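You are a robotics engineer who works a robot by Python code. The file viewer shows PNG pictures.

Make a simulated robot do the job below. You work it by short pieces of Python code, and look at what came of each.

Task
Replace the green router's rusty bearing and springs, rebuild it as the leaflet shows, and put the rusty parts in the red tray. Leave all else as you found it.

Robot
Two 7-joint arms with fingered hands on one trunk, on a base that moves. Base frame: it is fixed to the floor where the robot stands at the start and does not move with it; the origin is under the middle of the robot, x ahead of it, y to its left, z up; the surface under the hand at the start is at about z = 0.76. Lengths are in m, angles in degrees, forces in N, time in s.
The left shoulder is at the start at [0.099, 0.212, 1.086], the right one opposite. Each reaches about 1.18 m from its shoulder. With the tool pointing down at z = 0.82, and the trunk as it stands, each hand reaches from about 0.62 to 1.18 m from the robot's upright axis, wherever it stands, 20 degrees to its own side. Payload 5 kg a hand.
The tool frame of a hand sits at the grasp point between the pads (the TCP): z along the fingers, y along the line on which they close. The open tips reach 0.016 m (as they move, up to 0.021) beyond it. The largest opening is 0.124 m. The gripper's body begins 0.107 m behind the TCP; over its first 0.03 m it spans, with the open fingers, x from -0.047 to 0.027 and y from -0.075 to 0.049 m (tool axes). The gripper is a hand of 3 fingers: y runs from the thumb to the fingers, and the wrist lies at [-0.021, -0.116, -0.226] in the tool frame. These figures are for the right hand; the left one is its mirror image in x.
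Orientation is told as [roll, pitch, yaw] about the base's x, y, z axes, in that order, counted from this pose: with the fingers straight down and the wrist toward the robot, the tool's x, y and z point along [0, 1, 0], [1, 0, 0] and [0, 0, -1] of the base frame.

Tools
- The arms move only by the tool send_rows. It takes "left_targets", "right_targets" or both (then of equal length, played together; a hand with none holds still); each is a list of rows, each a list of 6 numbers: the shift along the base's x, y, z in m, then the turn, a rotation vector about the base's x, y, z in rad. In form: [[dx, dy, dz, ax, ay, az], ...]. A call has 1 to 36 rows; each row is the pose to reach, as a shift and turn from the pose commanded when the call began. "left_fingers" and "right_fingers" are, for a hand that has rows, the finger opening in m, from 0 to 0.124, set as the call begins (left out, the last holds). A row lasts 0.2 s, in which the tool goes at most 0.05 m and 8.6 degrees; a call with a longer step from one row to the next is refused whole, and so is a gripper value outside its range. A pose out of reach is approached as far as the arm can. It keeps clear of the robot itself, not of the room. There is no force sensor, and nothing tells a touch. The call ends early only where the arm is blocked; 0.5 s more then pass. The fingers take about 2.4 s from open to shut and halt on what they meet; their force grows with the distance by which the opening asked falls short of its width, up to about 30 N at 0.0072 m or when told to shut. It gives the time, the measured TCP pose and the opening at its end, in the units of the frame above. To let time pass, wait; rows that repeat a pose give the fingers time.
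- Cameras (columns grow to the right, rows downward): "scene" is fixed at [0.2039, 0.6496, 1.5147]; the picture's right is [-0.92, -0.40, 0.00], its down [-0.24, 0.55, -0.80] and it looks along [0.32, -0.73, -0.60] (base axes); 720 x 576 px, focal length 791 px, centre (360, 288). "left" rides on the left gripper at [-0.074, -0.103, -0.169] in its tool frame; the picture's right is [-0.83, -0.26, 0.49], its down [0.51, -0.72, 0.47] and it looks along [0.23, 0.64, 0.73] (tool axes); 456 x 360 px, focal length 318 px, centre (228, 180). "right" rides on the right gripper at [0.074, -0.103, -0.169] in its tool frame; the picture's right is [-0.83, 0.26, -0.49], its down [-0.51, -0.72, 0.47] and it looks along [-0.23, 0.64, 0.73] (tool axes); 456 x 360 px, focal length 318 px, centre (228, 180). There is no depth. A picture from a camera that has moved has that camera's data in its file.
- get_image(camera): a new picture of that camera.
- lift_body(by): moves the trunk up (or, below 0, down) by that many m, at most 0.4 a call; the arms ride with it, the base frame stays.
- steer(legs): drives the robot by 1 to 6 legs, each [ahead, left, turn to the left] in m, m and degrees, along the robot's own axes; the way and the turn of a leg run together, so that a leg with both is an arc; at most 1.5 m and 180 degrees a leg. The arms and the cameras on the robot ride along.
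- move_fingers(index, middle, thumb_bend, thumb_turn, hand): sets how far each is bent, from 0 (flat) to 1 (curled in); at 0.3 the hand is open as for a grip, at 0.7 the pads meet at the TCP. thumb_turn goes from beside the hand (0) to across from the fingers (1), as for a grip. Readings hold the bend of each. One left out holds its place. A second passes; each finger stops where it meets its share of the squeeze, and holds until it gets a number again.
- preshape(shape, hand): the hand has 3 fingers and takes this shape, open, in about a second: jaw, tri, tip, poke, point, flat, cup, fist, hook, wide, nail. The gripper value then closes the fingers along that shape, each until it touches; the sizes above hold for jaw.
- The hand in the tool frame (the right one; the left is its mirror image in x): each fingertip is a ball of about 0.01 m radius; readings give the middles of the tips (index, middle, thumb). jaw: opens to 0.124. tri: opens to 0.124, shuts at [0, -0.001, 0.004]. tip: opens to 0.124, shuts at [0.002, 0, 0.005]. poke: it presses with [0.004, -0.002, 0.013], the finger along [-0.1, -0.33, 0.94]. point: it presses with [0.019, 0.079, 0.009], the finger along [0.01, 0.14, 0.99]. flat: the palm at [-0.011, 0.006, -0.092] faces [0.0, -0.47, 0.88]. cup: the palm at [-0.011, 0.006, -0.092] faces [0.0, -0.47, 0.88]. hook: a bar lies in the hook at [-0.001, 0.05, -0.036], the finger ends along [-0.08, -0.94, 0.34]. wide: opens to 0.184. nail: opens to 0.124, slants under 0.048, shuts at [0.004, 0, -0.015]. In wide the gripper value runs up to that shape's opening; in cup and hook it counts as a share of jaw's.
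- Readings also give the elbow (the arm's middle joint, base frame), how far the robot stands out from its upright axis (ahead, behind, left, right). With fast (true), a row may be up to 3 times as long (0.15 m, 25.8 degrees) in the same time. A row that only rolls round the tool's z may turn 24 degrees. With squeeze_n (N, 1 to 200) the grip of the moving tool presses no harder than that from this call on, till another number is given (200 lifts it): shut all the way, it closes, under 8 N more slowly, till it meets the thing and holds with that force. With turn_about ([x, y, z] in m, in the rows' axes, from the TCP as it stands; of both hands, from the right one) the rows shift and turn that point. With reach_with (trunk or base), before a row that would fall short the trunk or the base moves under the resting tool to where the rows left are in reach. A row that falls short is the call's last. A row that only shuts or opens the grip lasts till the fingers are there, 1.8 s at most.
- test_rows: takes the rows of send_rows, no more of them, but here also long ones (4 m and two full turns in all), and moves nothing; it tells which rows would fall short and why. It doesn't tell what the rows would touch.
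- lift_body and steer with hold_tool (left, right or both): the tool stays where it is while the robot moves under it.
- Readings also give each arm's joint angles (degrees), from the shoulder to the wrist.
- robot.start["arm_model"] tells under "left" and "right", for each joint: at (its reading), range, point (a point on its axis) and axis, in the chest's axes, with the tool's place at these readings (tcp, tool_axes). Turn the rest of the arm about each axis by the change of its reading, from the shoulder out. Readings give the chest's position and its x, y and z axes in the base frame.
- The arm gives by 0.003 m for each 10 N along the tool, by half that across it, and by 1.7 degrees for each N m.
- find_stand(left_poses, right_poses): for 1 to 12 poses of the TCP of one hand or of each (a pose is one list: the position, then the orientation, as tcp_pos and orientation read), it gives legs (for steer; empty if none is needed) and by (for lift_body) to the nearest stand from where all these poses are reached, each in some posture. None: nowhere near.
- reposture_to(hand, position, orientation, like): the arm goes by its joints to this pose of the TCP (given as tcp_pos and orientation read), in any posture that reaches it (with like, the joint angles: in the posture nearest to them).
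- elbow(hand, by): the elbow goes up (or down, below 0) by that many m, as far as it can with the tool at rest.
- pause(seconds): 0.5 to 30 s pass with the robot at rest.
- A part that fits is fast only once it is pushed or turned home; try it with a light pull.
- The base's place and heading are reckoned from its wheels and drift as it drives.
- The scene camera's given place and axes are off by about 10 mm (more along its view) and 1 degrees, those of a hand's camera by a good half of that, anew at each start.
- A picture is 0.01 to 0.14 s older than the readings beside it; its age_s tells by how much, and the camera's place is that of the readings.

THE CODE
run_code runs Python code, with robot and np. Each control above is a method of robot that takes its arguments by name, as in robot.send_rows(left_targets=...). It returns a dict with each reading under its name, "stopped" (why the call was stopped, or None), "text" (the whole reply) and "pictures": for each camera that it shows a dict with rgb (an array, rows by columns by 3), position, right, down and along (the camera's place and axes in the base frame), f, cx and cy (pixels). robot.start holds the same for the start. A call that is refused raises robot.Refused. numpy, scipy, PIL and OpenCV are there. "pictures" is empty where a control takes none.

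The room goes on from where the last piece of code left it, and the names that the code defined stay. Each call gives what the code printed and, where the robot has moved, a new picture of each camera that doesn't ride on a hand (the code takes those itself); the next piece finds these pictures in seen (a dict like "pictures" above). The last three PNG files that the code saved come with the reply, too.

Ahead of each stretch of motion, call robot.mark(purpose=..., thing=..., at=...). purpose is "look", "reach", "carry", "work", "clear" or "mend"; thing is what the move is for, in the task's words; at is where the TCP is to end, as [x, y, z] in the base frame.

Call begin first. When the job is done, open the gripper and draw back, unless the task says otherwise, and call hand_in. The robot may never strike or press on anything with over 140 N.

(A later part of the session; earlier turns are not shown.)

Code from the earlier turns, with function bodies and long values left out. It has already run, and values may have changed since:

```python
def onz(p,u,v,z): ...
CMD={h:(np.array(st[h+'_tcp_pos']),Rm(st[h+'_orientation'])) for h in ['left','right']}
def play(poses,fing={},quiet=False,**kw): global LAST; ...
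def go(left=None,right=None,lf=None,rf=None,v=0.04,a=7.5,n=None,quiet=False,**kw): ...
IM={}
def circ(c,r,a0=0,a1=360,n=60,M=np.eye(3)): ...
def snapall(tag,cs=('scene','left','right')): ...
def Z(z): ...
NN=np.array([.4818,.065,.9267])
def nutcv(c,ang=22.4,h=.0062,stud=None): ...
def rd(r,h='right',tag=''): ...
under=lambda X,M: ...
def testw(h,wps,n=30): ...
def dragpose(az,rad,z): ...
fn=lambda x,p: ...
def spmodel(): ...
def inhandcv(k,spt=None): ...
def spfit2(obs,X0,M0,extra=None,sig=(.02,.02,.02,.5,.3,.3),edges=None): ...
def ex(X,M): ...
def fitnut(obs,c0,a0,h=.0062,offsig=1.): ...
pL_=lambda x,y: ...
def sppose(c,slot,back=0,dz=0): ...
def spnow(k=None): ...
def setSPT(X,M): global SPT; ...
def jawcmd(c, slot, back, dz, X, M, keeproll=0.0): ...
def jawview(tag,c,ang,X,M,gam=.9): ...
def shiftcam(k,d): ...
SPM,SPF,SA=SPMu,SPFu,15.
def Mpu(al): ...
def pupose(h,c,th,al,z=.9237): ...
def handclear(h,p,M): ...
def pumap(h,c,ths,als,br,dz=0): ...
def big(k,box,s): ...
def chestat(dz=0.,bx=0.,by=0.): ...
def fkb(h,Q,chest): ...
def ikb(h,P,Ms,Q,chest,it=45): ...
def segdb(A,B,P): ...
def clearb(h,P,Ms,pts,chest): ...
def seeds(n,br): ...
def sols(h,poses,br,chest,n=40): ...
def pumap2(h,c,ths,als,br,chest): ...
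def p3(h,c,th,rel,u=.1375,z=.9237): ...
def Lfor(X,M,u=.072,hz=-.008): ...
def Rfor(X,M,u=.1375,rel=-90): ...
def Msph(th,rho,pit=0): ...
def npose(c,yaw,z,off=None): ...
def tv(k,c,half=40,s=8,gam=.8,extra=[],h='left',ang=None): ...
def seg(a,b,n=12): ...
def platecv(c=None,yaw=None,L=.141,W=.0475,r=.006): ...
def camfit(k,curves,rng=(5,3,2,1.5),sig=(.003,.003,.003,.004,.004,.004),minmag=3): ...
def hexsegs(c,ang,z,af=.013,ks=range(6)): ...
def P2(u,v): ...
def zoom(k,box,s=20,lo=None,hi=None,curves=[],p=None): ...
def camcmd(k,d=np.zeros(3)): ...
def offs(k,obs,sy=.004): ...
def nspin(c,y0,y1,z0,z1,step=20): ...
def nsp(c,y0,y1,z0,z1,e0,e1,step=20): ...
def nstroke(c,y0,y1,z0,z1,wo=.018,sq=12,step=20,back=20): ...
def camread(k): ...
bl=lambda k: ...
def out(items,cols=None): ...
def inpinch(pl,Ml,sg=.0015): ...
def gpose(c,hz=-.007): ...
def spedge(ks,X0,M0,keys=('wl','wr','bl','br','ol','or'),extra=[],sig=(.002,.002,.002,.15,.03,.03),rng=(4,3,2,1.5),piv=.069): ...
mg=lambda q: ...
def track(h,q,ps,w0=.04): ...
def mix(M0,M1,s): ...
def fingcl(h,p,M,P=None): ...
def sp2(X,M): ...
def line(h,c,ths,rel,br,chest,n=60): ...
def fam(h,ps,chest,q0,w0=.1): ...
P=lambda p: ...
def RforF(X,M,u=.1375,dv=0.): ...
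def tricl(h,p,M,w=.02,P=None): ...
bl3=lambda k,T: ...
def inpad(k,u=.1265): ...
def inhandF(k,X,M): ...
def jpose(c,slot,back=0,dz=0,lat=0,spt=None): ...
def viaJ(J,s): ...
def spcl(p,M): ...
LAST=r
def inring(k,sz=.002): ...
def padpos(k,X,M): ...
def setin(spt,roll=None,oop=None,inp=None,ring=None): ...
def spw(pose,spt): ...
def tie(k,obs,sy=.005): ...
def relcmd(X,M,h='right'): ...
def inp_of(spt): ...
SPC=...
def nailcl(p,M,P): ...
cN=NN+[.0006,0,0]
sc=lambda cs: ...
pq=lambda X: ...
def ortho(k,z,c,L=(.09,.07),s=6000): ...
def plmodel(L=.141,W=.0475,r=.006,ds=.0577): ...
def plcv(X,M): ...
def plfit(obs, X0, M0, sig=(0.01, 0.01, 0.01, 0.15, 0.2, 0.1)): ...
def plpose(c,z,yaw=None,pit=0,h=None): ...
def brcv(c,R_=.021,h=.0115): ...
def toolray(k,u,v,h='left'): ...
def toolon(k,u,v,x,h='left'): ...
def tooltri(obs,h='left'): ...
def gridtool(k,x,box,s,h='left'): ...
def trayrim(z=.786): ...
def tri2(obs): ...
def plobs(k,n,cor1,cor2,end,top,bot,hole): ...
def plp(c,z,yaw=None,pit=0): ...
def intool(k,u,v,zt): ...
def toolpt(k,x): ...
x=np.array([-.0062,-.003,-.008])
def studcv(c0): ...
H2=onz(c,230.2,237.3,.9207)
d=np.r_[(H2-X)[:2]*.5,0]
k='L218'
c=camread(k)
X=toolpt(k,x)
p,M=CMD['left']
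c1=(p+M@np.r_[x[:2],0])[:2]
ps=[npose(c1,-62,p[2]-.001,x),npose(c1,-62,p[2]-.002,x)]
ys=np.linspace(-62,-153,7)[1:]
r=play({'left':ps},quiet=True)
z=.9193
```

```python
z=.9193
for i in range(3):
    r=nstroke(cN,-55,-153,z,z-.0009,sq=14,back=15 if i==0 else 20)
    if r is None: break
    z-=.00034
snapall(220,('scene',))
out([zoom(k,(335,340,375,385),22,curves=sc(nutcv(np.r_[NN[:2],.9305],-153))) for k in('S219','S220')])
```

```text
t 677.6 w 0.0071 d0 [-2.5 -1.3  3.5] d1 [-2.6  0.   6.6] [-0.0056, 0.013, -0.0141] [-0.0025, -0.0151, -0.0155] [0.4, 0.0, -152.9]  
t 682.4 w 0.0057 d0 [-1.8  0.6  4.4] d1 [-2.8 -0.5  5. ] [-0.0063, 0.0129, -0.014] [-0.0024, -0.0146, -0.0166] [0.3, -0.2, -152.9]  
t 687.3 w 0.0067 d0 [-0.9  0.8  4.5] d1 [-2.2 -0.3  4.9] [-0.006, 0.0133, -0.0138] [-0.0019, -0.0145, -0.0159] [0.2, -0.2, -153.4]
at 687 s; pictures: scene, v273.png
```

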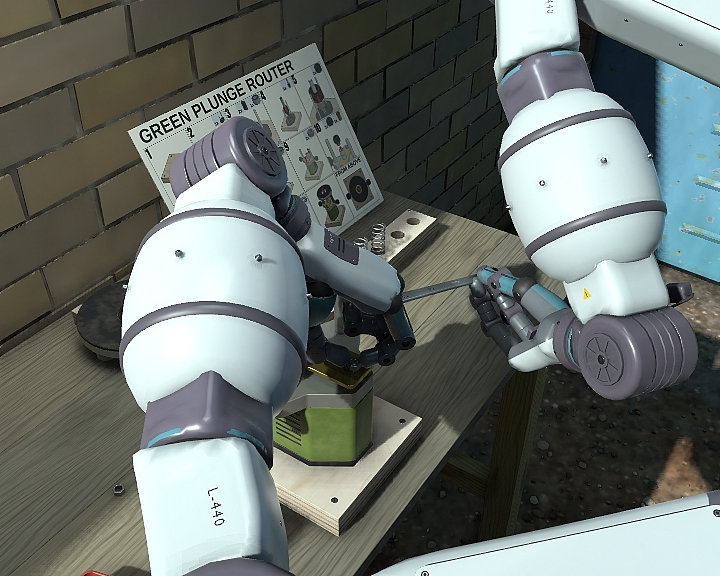

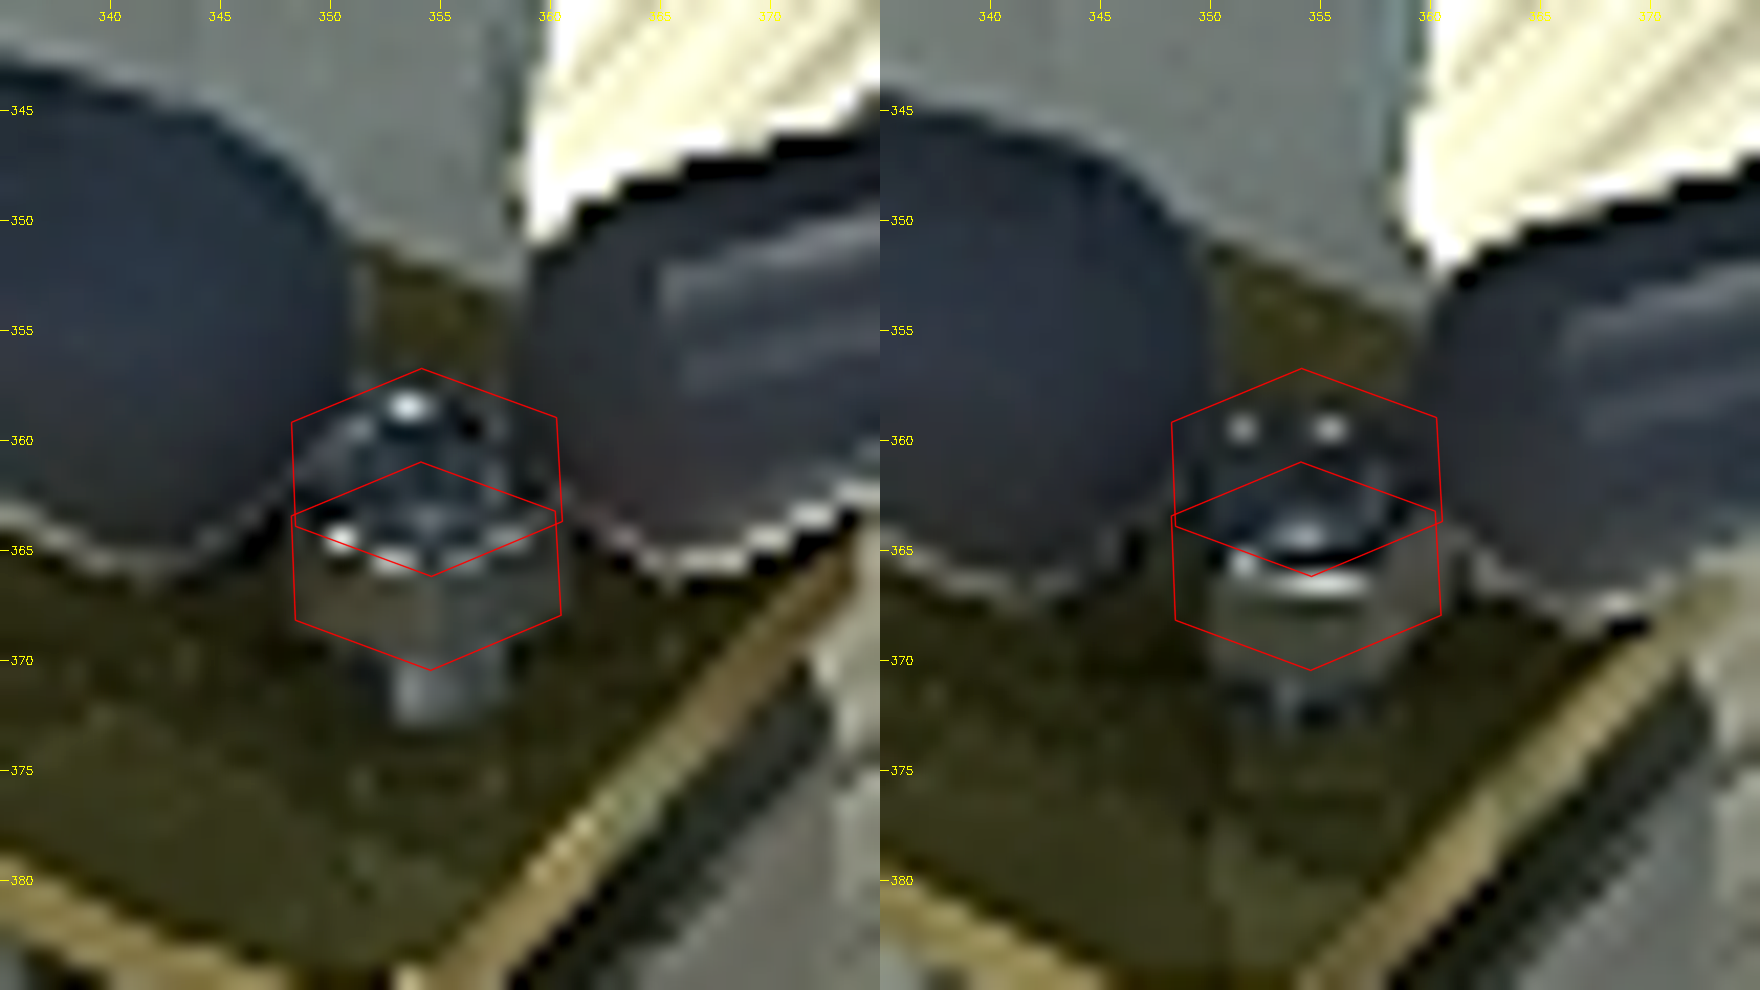

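```python
for i in range(7):
    r=nstroke(cN,-55,-153,z,z-.0004,sq=14)
    if r is None: break
    z-=.00034
    snapall('221_%d'%i,('scene',))
print(z)
out([zoom('S221_%d'%i,(342,352,368,380),18,curves=sc(nutcv(np.r_[NN[:2],.9267],22.4))) for i in range(7)]+[zoom('S165',(342,352,368,380),18,curves=sc(nutcv(np.r_[NN[:2],.9267],22.4)))],4)
```

```text
t 692.3 w 0.0062 d0 [-1.1  0.9  4. ] d1 [-1.5 -1.1  3.3] [-0.0066, 0.0138, -0.0145] [-0.0018, -0.015, -0.0165] [0.2, -0.2, -153.2]  
t 697.1 w 0.0062 d0 [-1.9  1.3  3.6] d1 [-2.7 -2.1  4.6] [-0.006, 0.0122, -0.0153] [-0.0021, -0.0156, -0.0159] [0.4, -0.1, -152.9]  
t 702.2 w 0.0069 d0 [-2.4 -0.3  4.2] d1 [-2.5  0.   5.1] [-0.0061, 0.0132, -0.0132] [-0.0032, -0.0151, -0.0158] [0.2, -0.2, -153.0]  
t 707.3 w 0.0045 d0 [-2.5 -0.2  4.7] d1 [-2.3  0.4  4.5] [-0.0056, 0.0124, -0.0126] [-0.0036, -0.0153, -0.0165] [0.5, -0.2, -153.0]  
t 712.5 w 0.0066 d0 [-2.1 -0.2  3.3] d1 [-2.4 -0.3  4.3] [-0.0063, 0.0126, -0.0141] [-0.0026, -0.0158, -0.0158] [0.4, -0.3, -152.8]  
t 717.5 w 0.0066 d0 [-0.5 -1.   4.1] d1 [-2.3 -0.9  3.3] [-0.006, 0.013, -0.0144] [-0.0025, -0.0151, -0.0172] [0.3, -0.3, -153.2]  
t 722.5 w 0.0061 d0 [-0.5 -0.5  3.9] d1 [-2.4 -1.   5.4] [-0.0067, 0.0123, -0.0151] [-0.0025, -0.0149, -0.0164] [0.2, 0.1, -153.0]  
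0.9158999999999999
at 723 s; pictures: scene, v274.png
```

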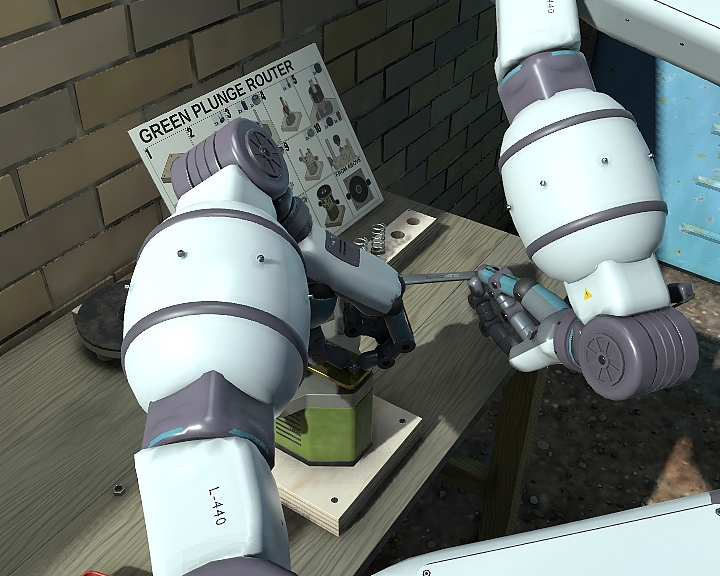

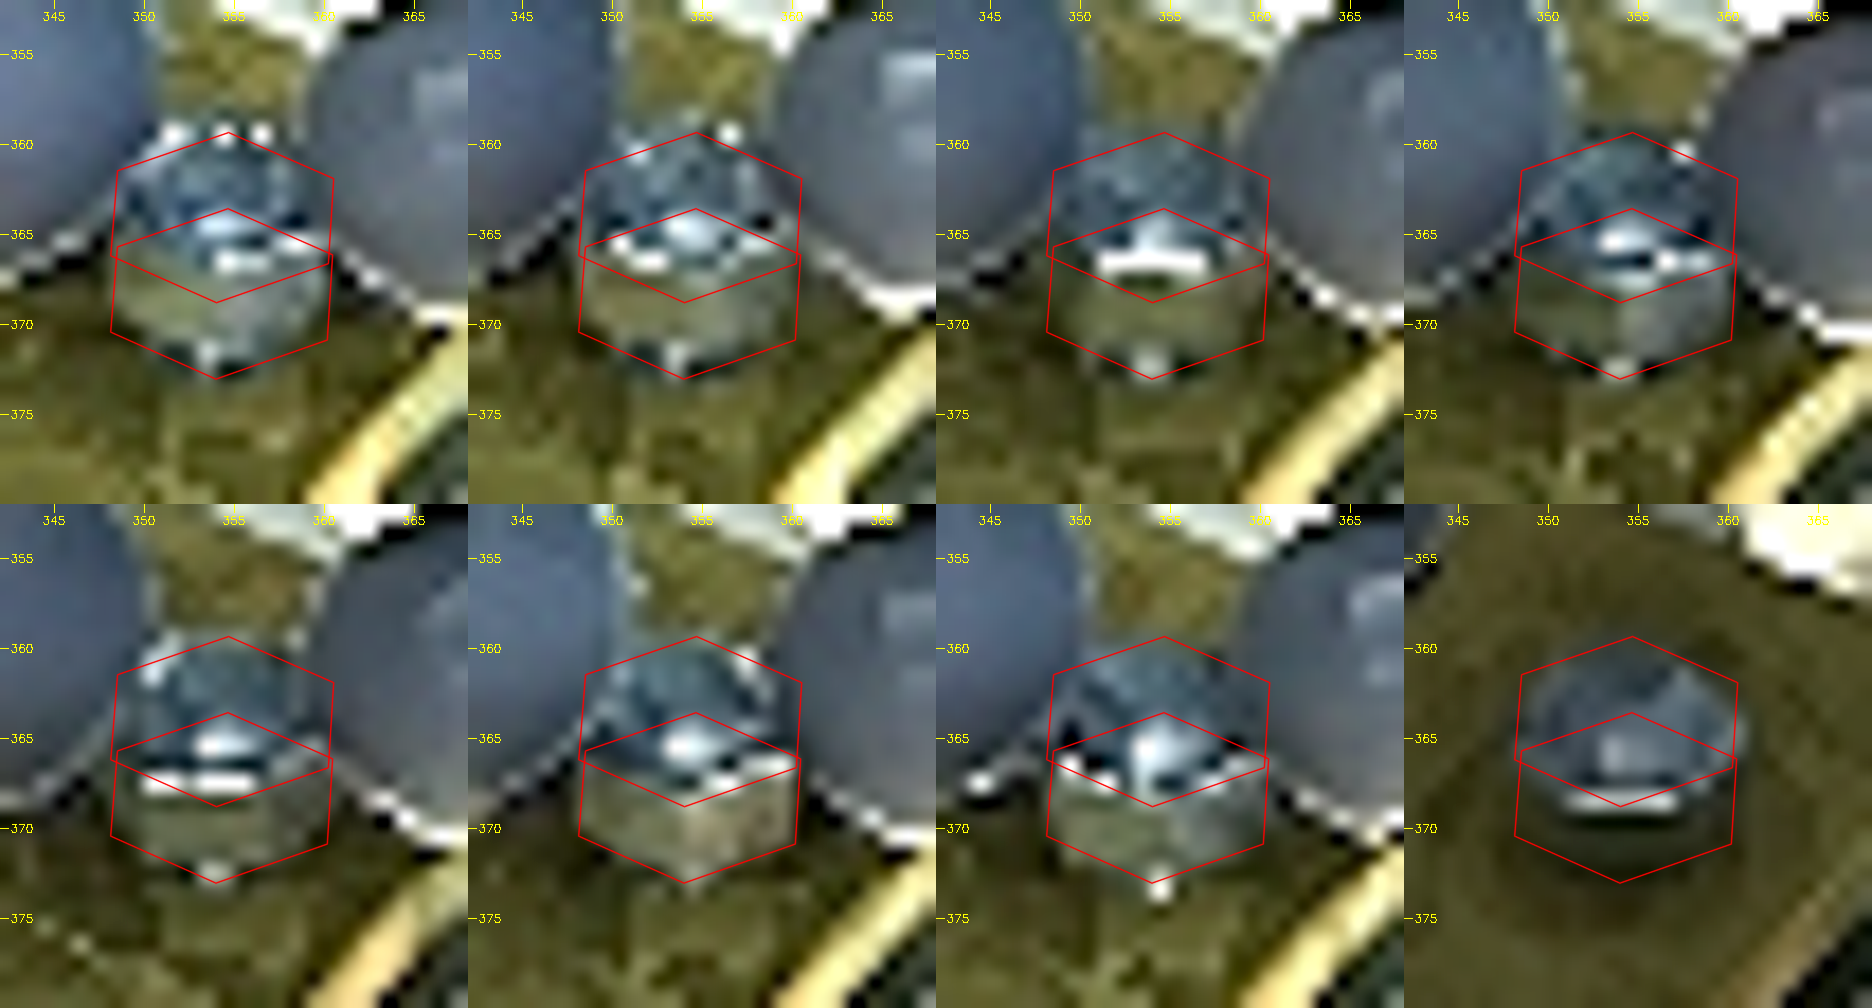

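```python
snapall(222)
print({k:v for k,v in LAST.items() if k.startswith('right')})
out([big(k,(380,250,560,380),3) for k in ['S216','S219','S220']+['S221_%d'%i for i in range(7)]]+[IM['R216']['rgb'],IM['R219']['rgb'],IM['R222']['rgb'],IM['L222']['rgb']],4)
```

```text
{'right_tcp_pos': [0.3975, -0.1375, 0.9345], 'right_orientation': [172.7, 80.8, -41.0], 'right_gripper_width': 0.0001, 'right_shape': 'tri', 'right_bend': [0.71, 0.71, 0.72, 1.0], 'right_fingertips': [[0.012, 0.0044, 0.004], [-0.013, 0.0052, 0.0034], [0.0005, -0.0067, 0.0014]], 'right_joint angles': [140.9, 7.3, -132.1, 142.0, 58.8, -112.8, -10.4], 'right_elbow': [0.4251, -0.2456, 1.2992]}
at 723 s; pictures: v275.png
```

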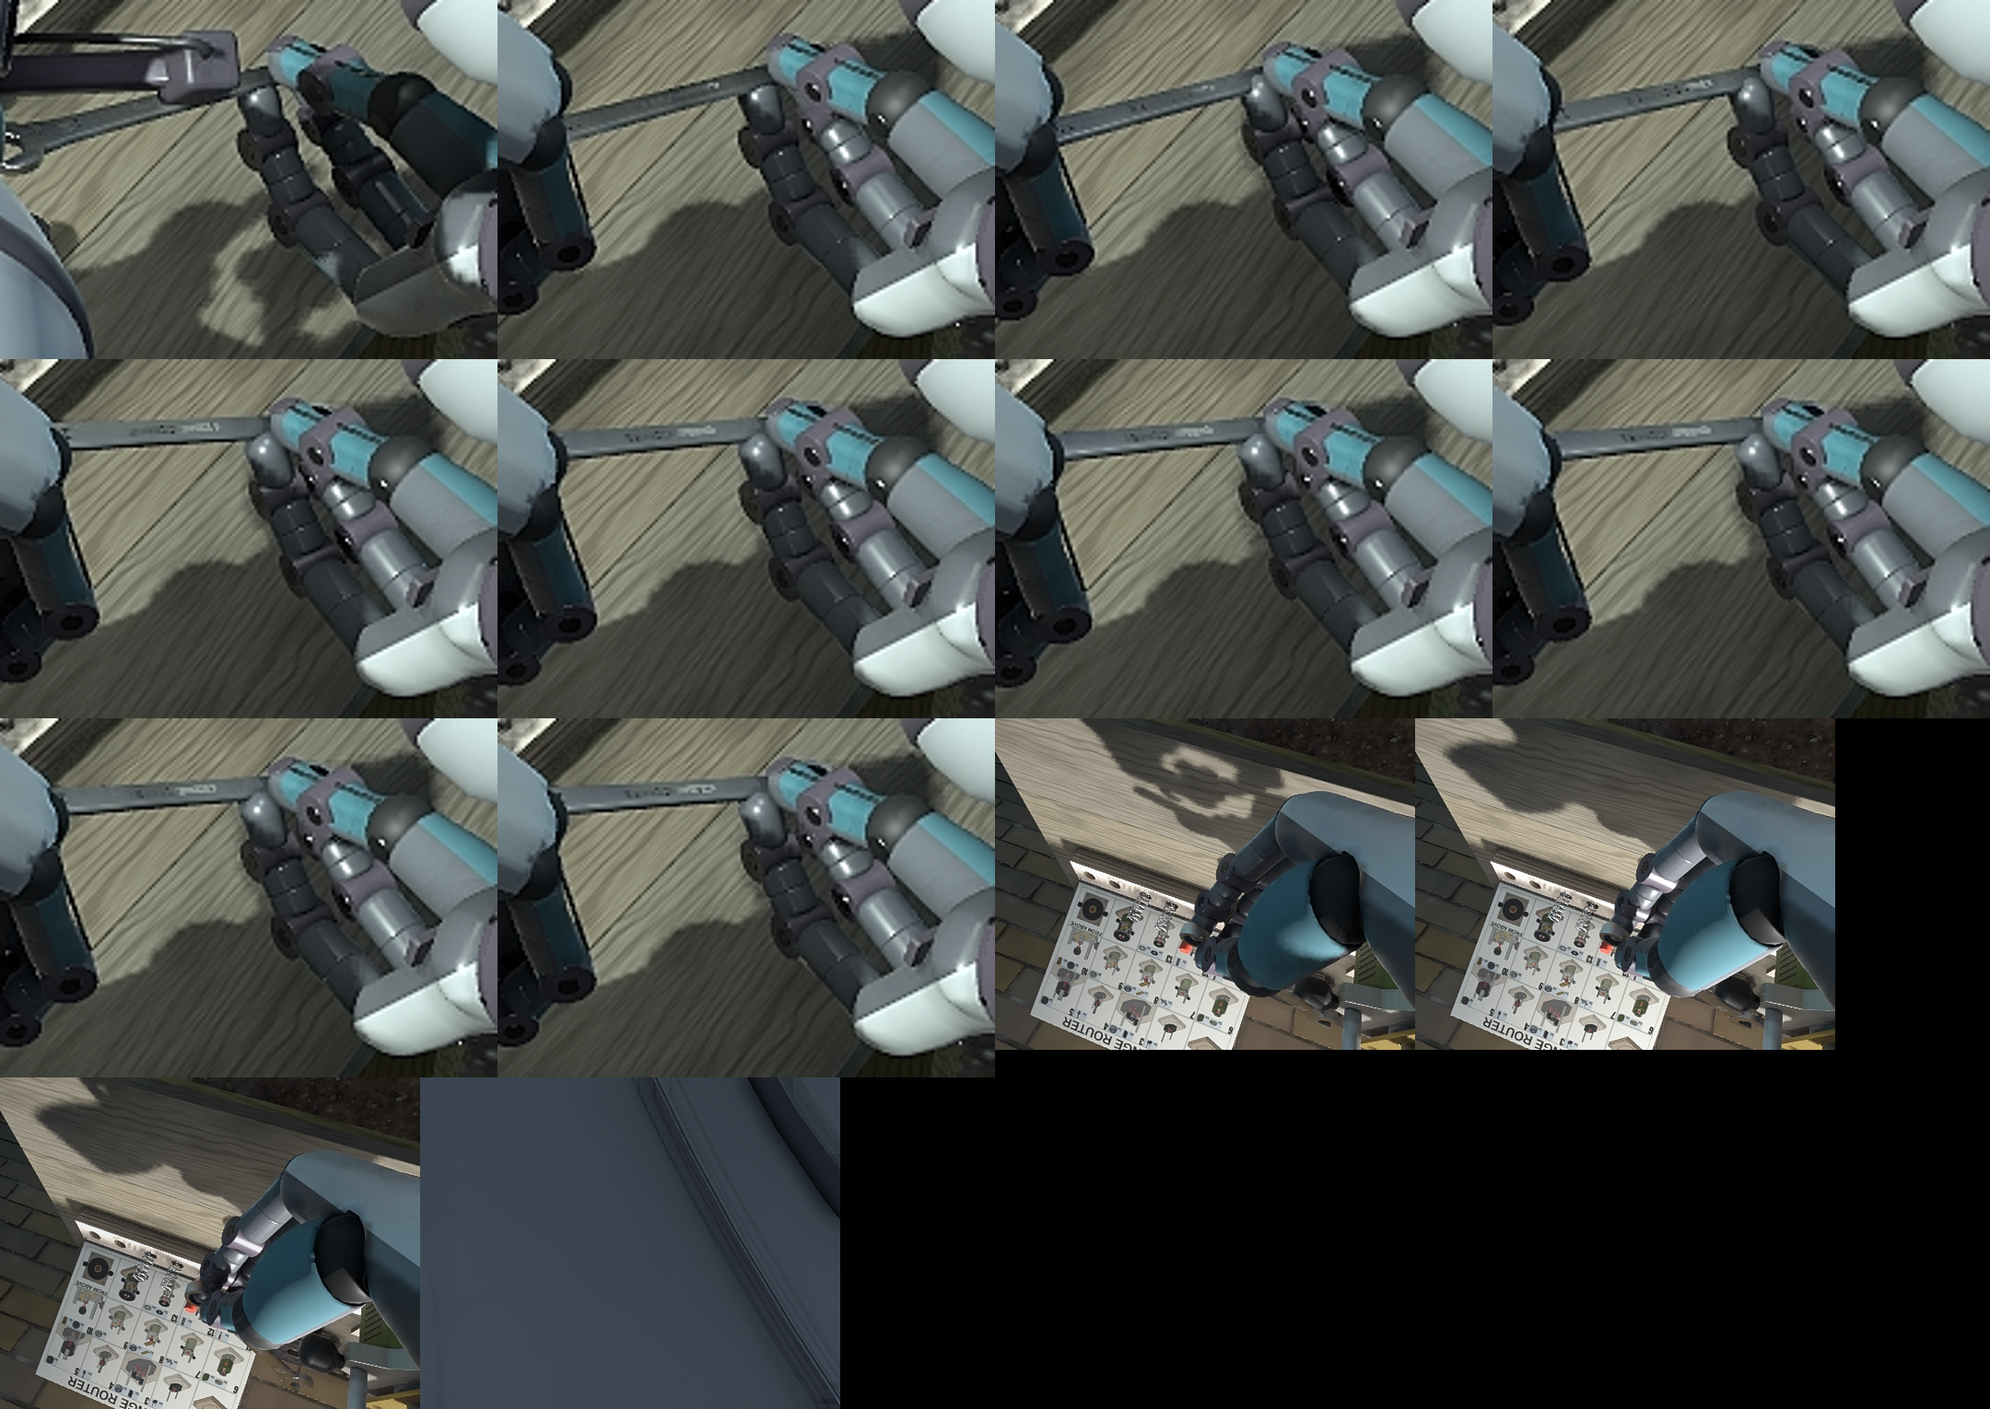

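```python
out([zoom('R219',(170,170,420,360),4),zoom('R222',(170,170,420,360),4),zoom('S219',(395,245,535,345),7),zoom('S222',(395,245,535,345),7)],2)
for k in ['S216','S219','S220']+['S221_%d'%i for i in range(7)]:
    l=IM[k]['last'];print(k,l['clock'],l['right_gripper_width'],l['right_bend'],l['right_fingertips'])
```

```text
S216 668.1 0.0021 [0.71, 0.7, 0.69, 1.0] [[0.0123, 0.0067, 0.0036], [-0.0123, 0.0095, 0.0039], [-0.0002, -0.01, 0.0015]]
S219 672.4 0.0021 [0.71, 0.7, 0.69, 1.0] [[0.0123, 0.0067, 0.0036], [-0.0121, 0.0094, 0.0042], [-0.0002, -0.01, 0.0015]]
S220 687.3 0.0 [0.71, 0.71, 0.7, 1.0] [[0.0105, 0.005, 0.0046], [-0.0126, 0.0072, 0.0045], [-0.0005, -0.0059, 0.0022]]
S221_0 692.3 0.0001 [0.71, 0.71, 0.71, 1.0] [[0.012, 0.0051, 0.0032], [-0.0149, 0.006, 0.0036], [-0.0005, -0.0059, 0.0022]]
S221_1 697.1 0.0001 [0.71, 0.71, 0.72, 1.0] [[0.0121, 0.0043, 0.0042], [-0.0099, 0.0064, 0.0038], [0.0015, -0.0068, 0.0029]]
S221_2 702.2 0.0001 [0.71, 0.71, 0.72, 1.0] [[0.0121, 0.0043, 0.0042], [-0.0128, 0.005, 0.0044], [0.0015, -0.0068, 0.0029]]
S221_3 707.3 0.0001 [0.71, 0.71, 0.72, 1.0] [[0.0118, 0.0043, 0.0041], [-0.0112, 0.0052, 0.0041], [0.0005, -0.0067, 0.0014]]
S221_4 712.5 0.0001 [0.71, 0.71, 0.72, 1.0] [[0.0118, 0.0043, 0.0041], [-0.0112, 0.0052, 0.0041], [0.0005, -0.0067, 0.0014]]
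S221_5 717.5 0.0001 [0.71, 0.71, 0.72, 1.0] [[0.0118, 0.005, 0.0043], [-0.013, 0.0052, 0.0034], [0.0005, -0.0067, 0.0014]]
S221_6 722.5 0.0001 [0.71, 0.71, 0.72, 1.0] [[0.012, 0.0044, 0.004], [-0.013, 0.0052, 0.0034], [0.0005, -0.0067, 0.0014]]
at 723 s; pictures: v276.png
```

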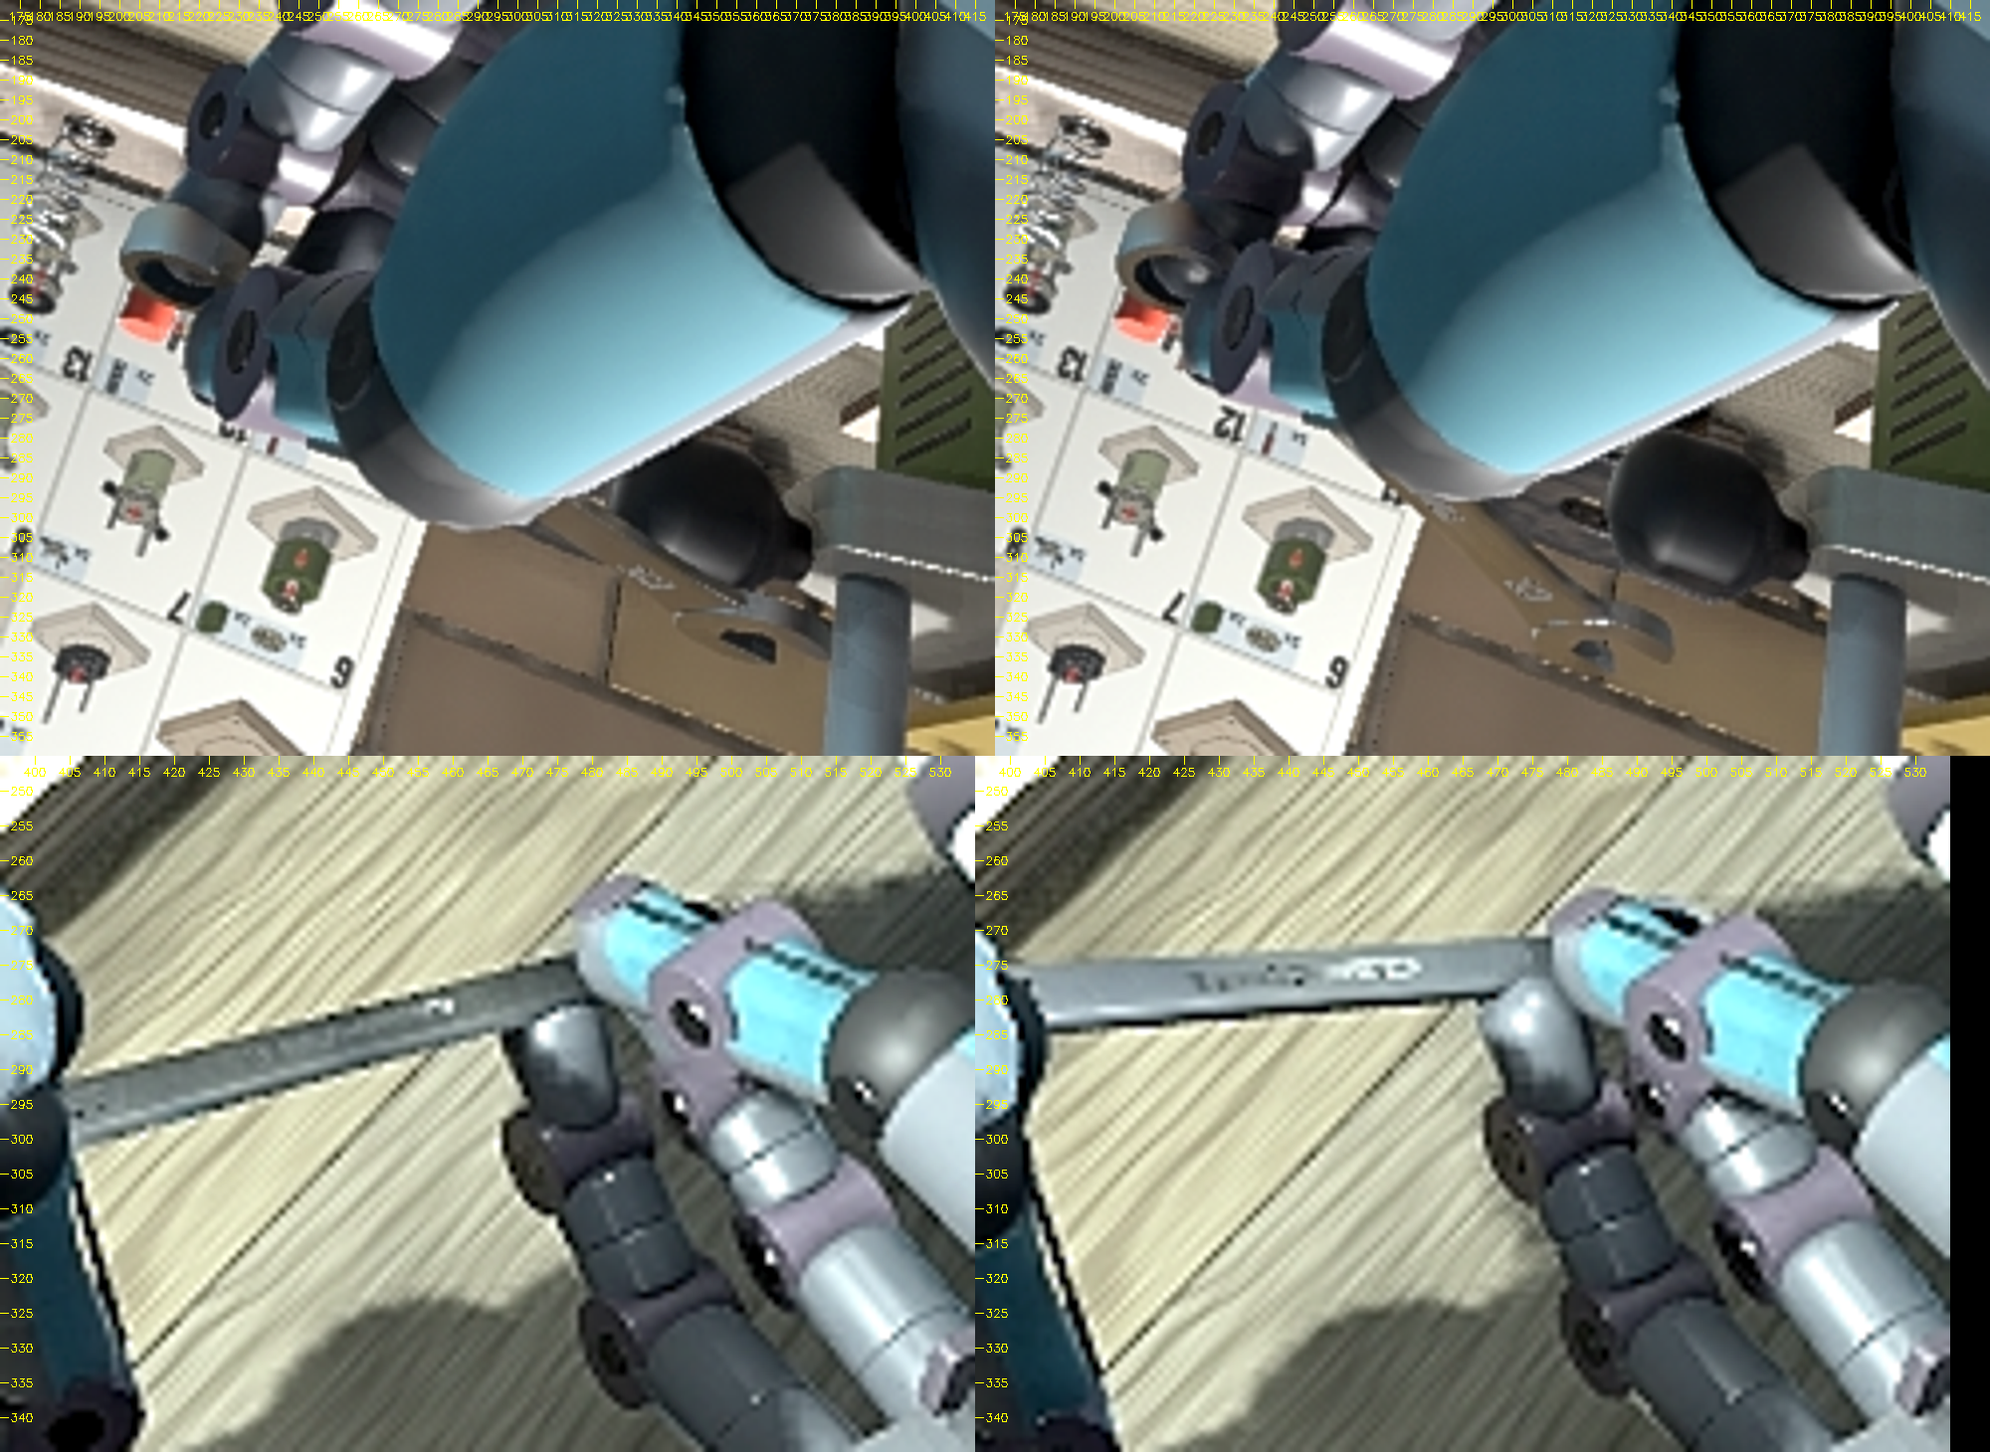

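```python
print(SPF)
print('SPC',inp_of(SPC),SPC[0]+SPC[1]@[.1495,0,-.00275])
S0=setin(SPC,inp=-3);S1=setin(SPC,inp=-22)
X0,M0=spw(CMD['right'],S0);X1,M1=spw(CMD['right'],S1)
out([zoom('R219',(290,280,400,360),9,curves=sp2(X0,M0)),zoom('R222',(260,280,370,360),9,curves=sp2(X1,M1)),zoom('R222',(190,205,260,265),12,curves=sp2(X1,M1)),zoom('S222',(395,255,515,305),9,curves=sc(sp2(X1,M1)))],2)
```

```text
{'tl': array([-0.012 ,  0.0042, -0.0008]), 'tr': array([-0.0083, -0.0097, -0.0008]), 'apex': array([ 0.007 ,  0.0019, -0.0003]), 'ring': array([0.1495, 0.    , 0.0012]), 'cl': array([ 0.0021,  0.0074, -0.0003]), 'cr': array([ 0.0055, -0.0054, -0.0003]), 'n13': array([ 0.0315,  0.001 , -0.001 ]), 'ringb': array([ 0.1495,  0.    , -0.0068]), 'tlo': array([-0.012 ,  0.0042, -0.0008]), 'trb': array([-0.0083, -0.0097, -0.0047]), 'tlb': array([-0.012 ,  0.0042, -0.0047])}
SPC [-8.9741  1.981   5.4881] [ 0.0105 -0.0004  0.0106]
at 723 s; pictures: v277.png
```

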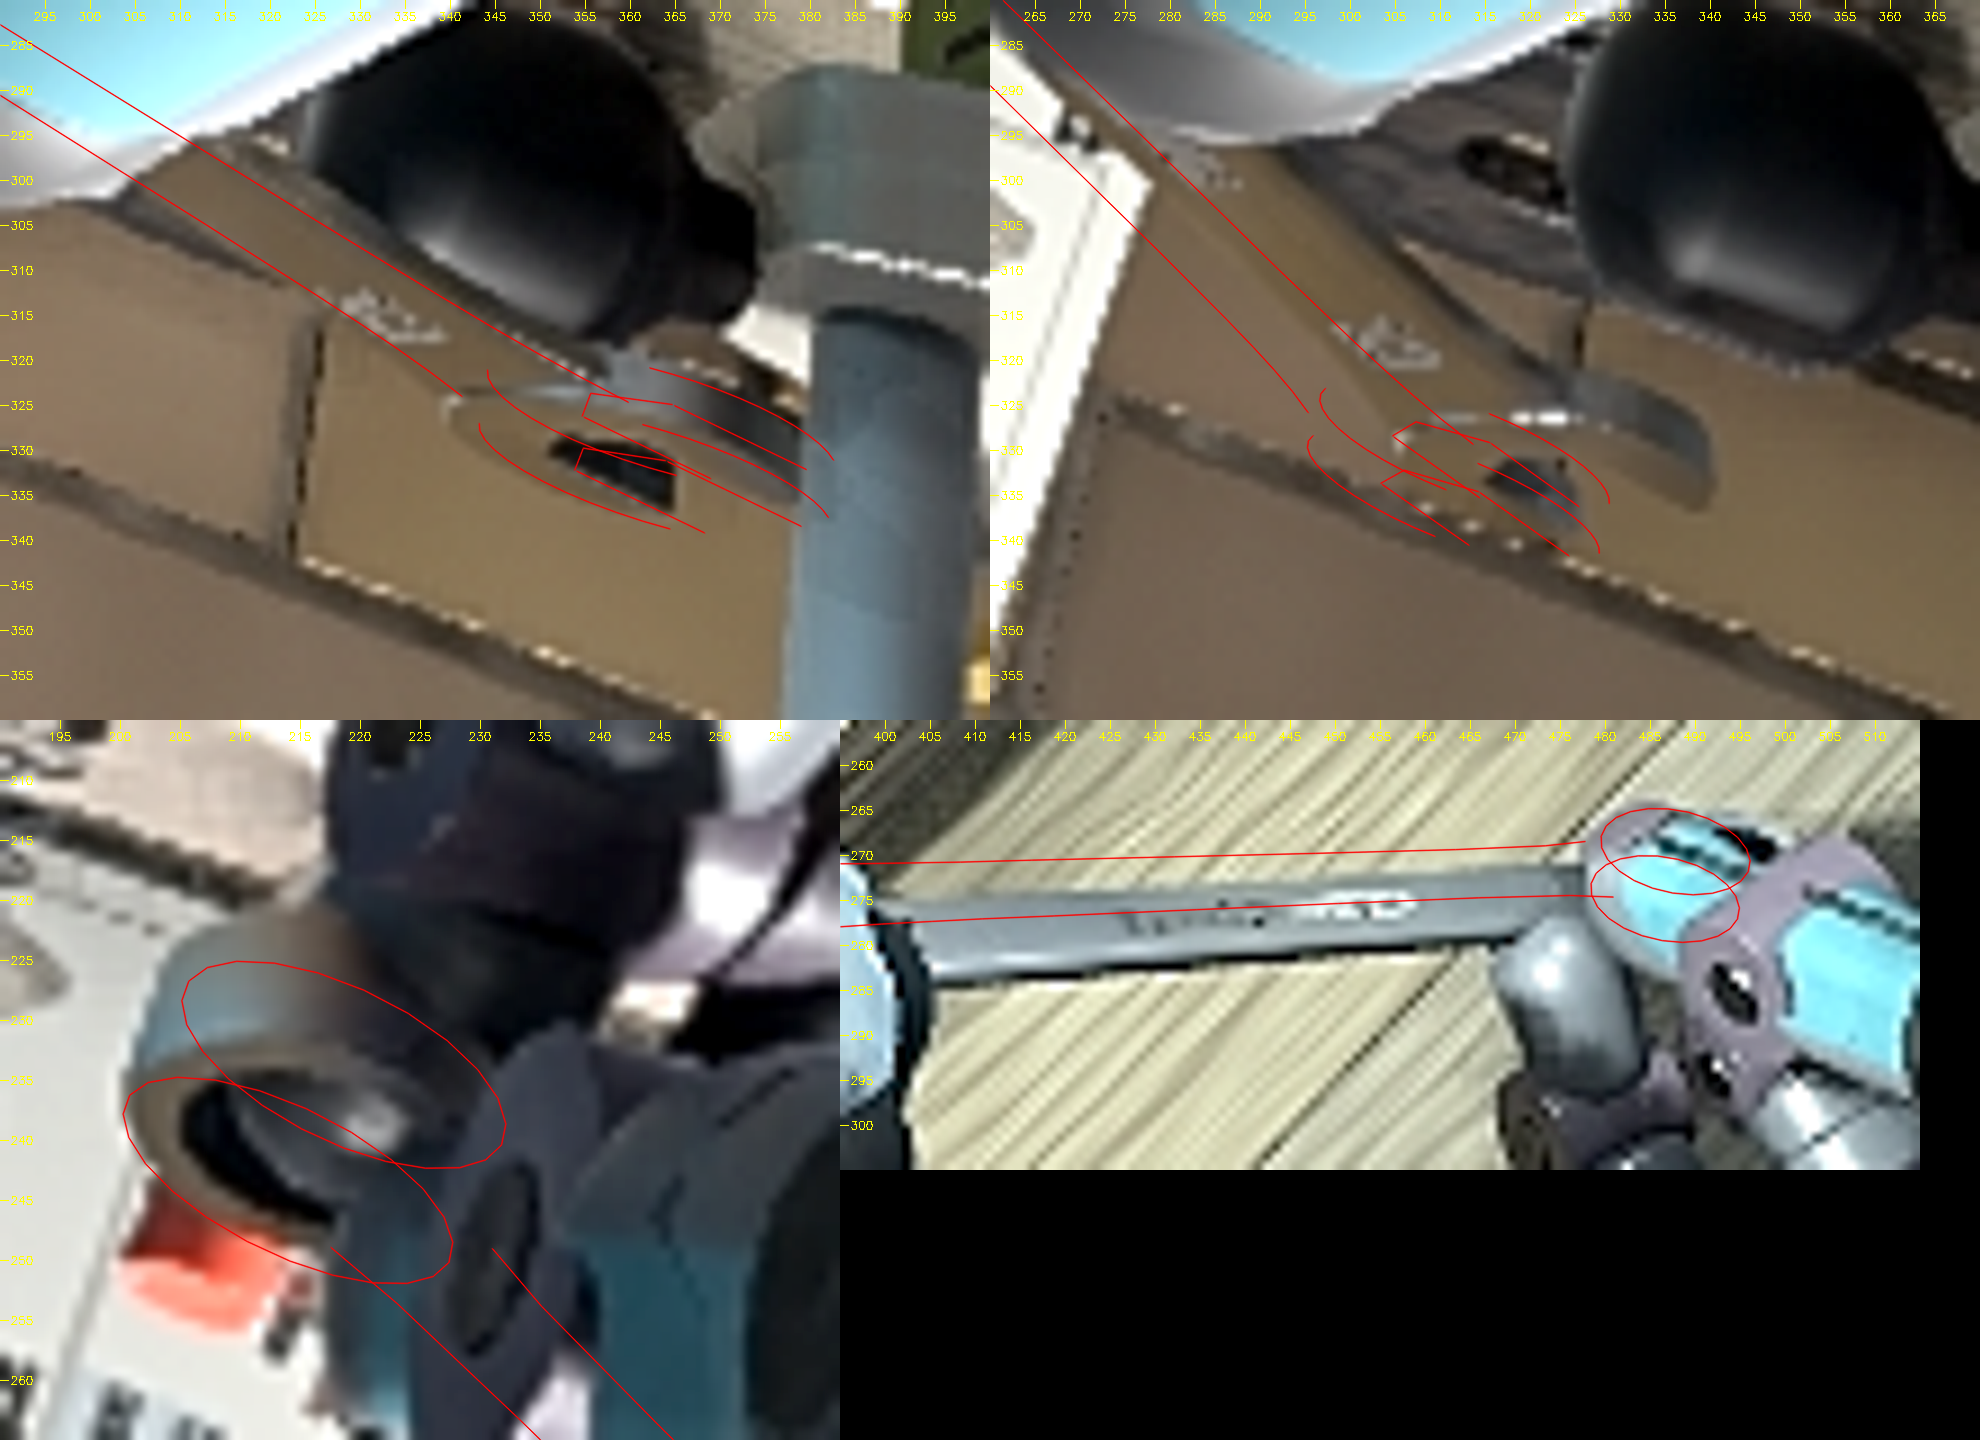

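```python
z=.9159
for i in range(4):
    r=nstroke(cN,-55,-153,z,max(z-.0004,.9148),sq=14)
    if r is None: break
    z=max(z-.00034,.9150)
    snapall('223_%d'%i,('scene',));print('   R',r['right_bend'],r['right_fingertips'])
out([zoom(k,(342,352,368,380),18,curves=sc(nutcv(np.r_[NN[:2],.9267],22.4))) for k in ['S221_6']+['S223_%d'%i for i in range(4)]+['S165']]+[big('S223_3',(390,250,520,330),4)],4)
```

```text
t 727.8 w 0.0061 d0 [-0.4  0.1  2.7] d1 [-0.8 -1.7  5.1] [-0.0057, 0.0134, -0.0136] [-0.0026, -0.0155, -0.0162] [0.1, -0.2, -153.0]  
   R [0.71, 0.71, 0.72, 1.0] [[0.012, 0.0044, 0.004], [-0.0121, 0.0066, 0.0039], [-0.0002, -0.0063, 0.0019]]
t 732.9 w 0.0055 d0 [-2.5 -0.5  4.3] d1 [-2.  -1.   5.1] [-0.0068, 0.013, -0.0141] [-0.0029, -0.0137, -0.0167] [0.3, -0.1, -153.1]  
   R [0.71, 0.71, 0.72, 1.0] [[0.0112, 0.0047, 0.0039], [-0.0145, 0.0043, 0.0044], [-0.0004, -0.0061, 0.0016]]
t 737.9 w 0.0066 d0 [-2.   0.2  4.3] d1 [-1.4 -0.9  4.9] [-0.006, 0.0144, -0.0139] [-0.0025, -0.0142, -0.0161] [0.1, 0.0, -152.9]  
   R [0.71, 0.71, 0.72, 1.0] [[0.0115, 0.0037, 0.0043], [-0.0122, 0.0046, 0.0041], [-0.0004, -0.0061, 0.0016]]
t 743.0 w 0.0061 d0 [-2.4  0.4  5. ] d1 [-1.3 -1.9  5.2] [-0.0061, 0.0124, -0.0138] [-0.0026, -0.0139, -0.0163] [0.5, -0.1, -153.1]  
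   R [0.72, 0.72, 0.75, 1.0] [[0.0112, 0.001, 0.0025], [-0.0122, 0.0014, 0.0026], [-0.0001, 0.0008, -0.0002]]
at 743 s; pictures: scene, v278.png
```

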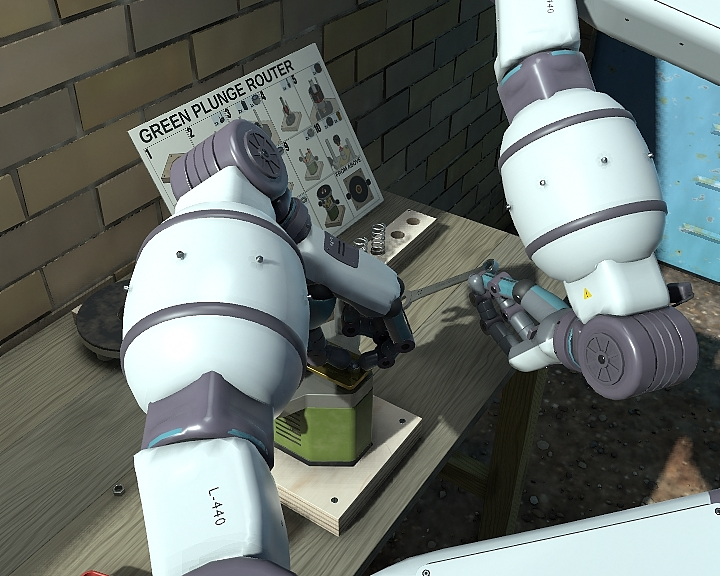

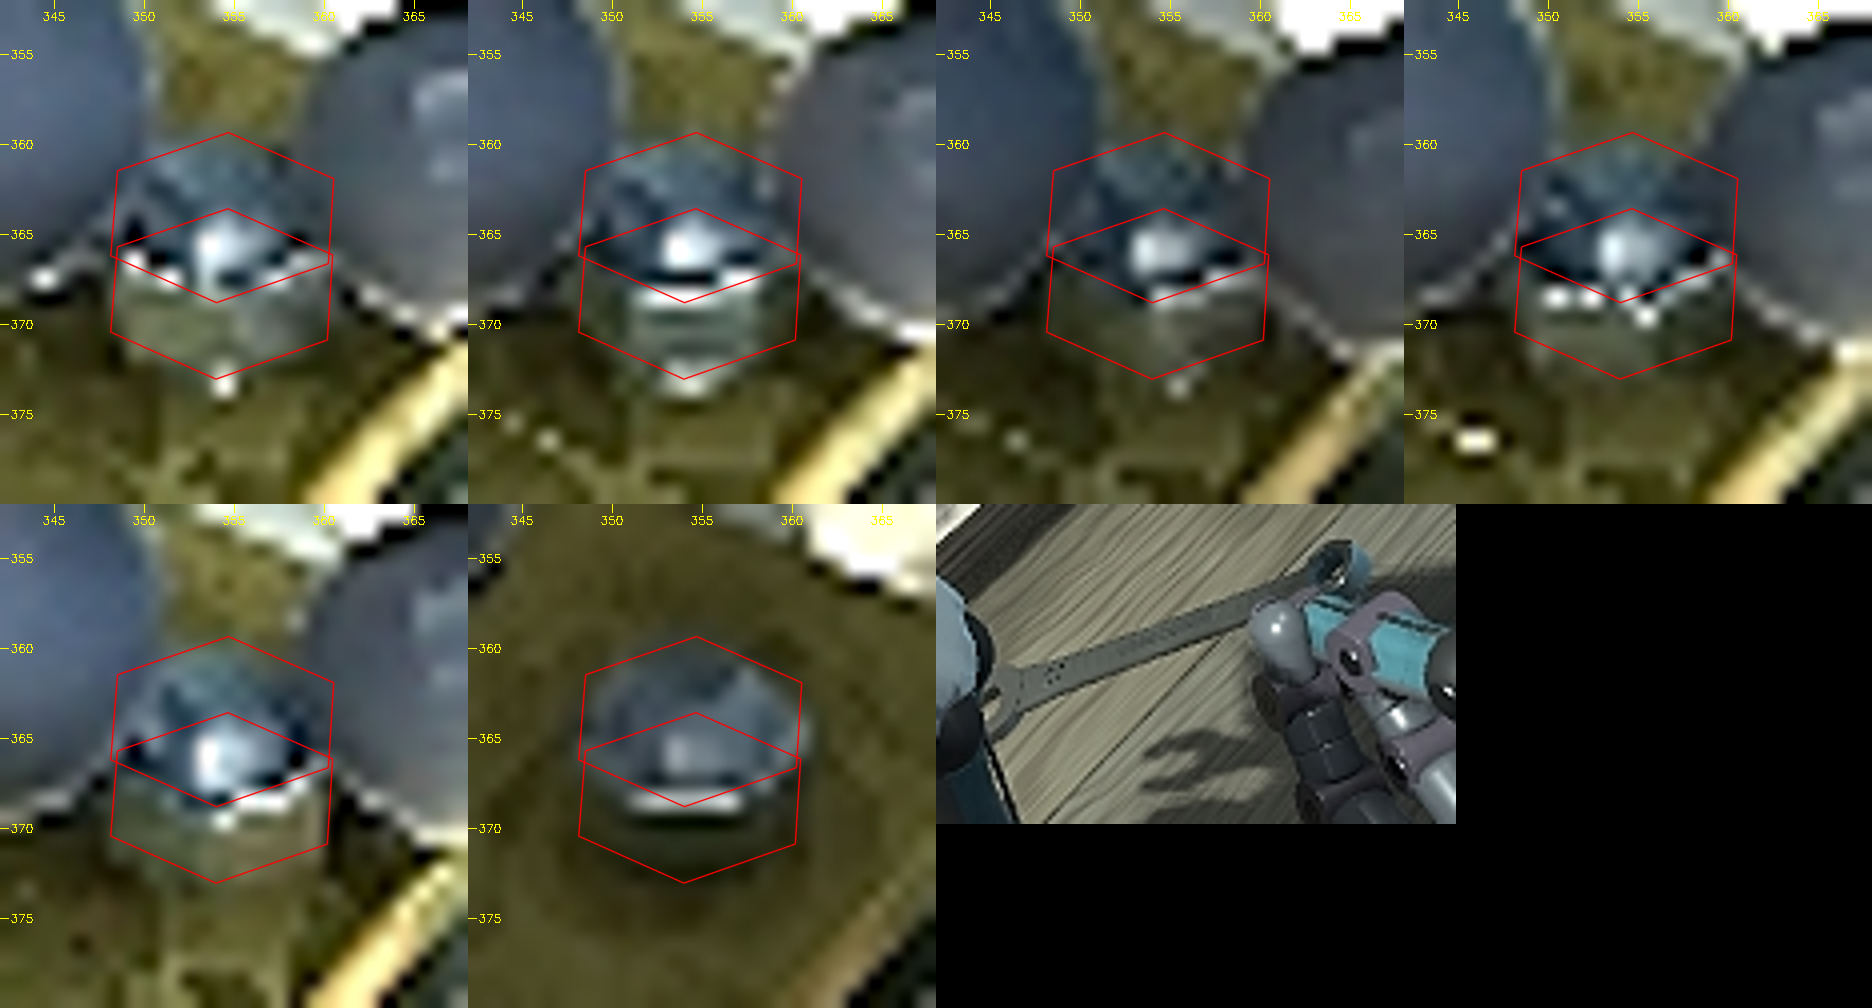

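```python
snapall(224)
print({k:v for k,v in LAST.items() if k.startswith('right')})
out([zoom('S224',(380,240,540,350),7),big('R224',(0,0,456,360),2),zoom('S223_2',(380,240,540,350),7)],2)
```

```text
{'right_tcp_pos': [0.3977, -0.1377, 0.9343], 'right_orientation': [172.9, 80.9, -40.7], 'right_gripper_width': 0.0001, 'right_shape': 'tri', 'right_bend': [0.72, 0.72, 0.75, 1.0], 'right_fingertips': [[0.0112, 0.001, 0.0025], [-0.0122, 0.0014, 0.0026], [-0.0001, 0.0008, -0.0002]], 'right_joint angles': [140.8, 7.3, -132.1, 142.0, 58.8, -112.7, -10.4], 'right_elbow': [0.424, -0.2427, 1.2975]}
at 743 s; pictures: v279.png
```

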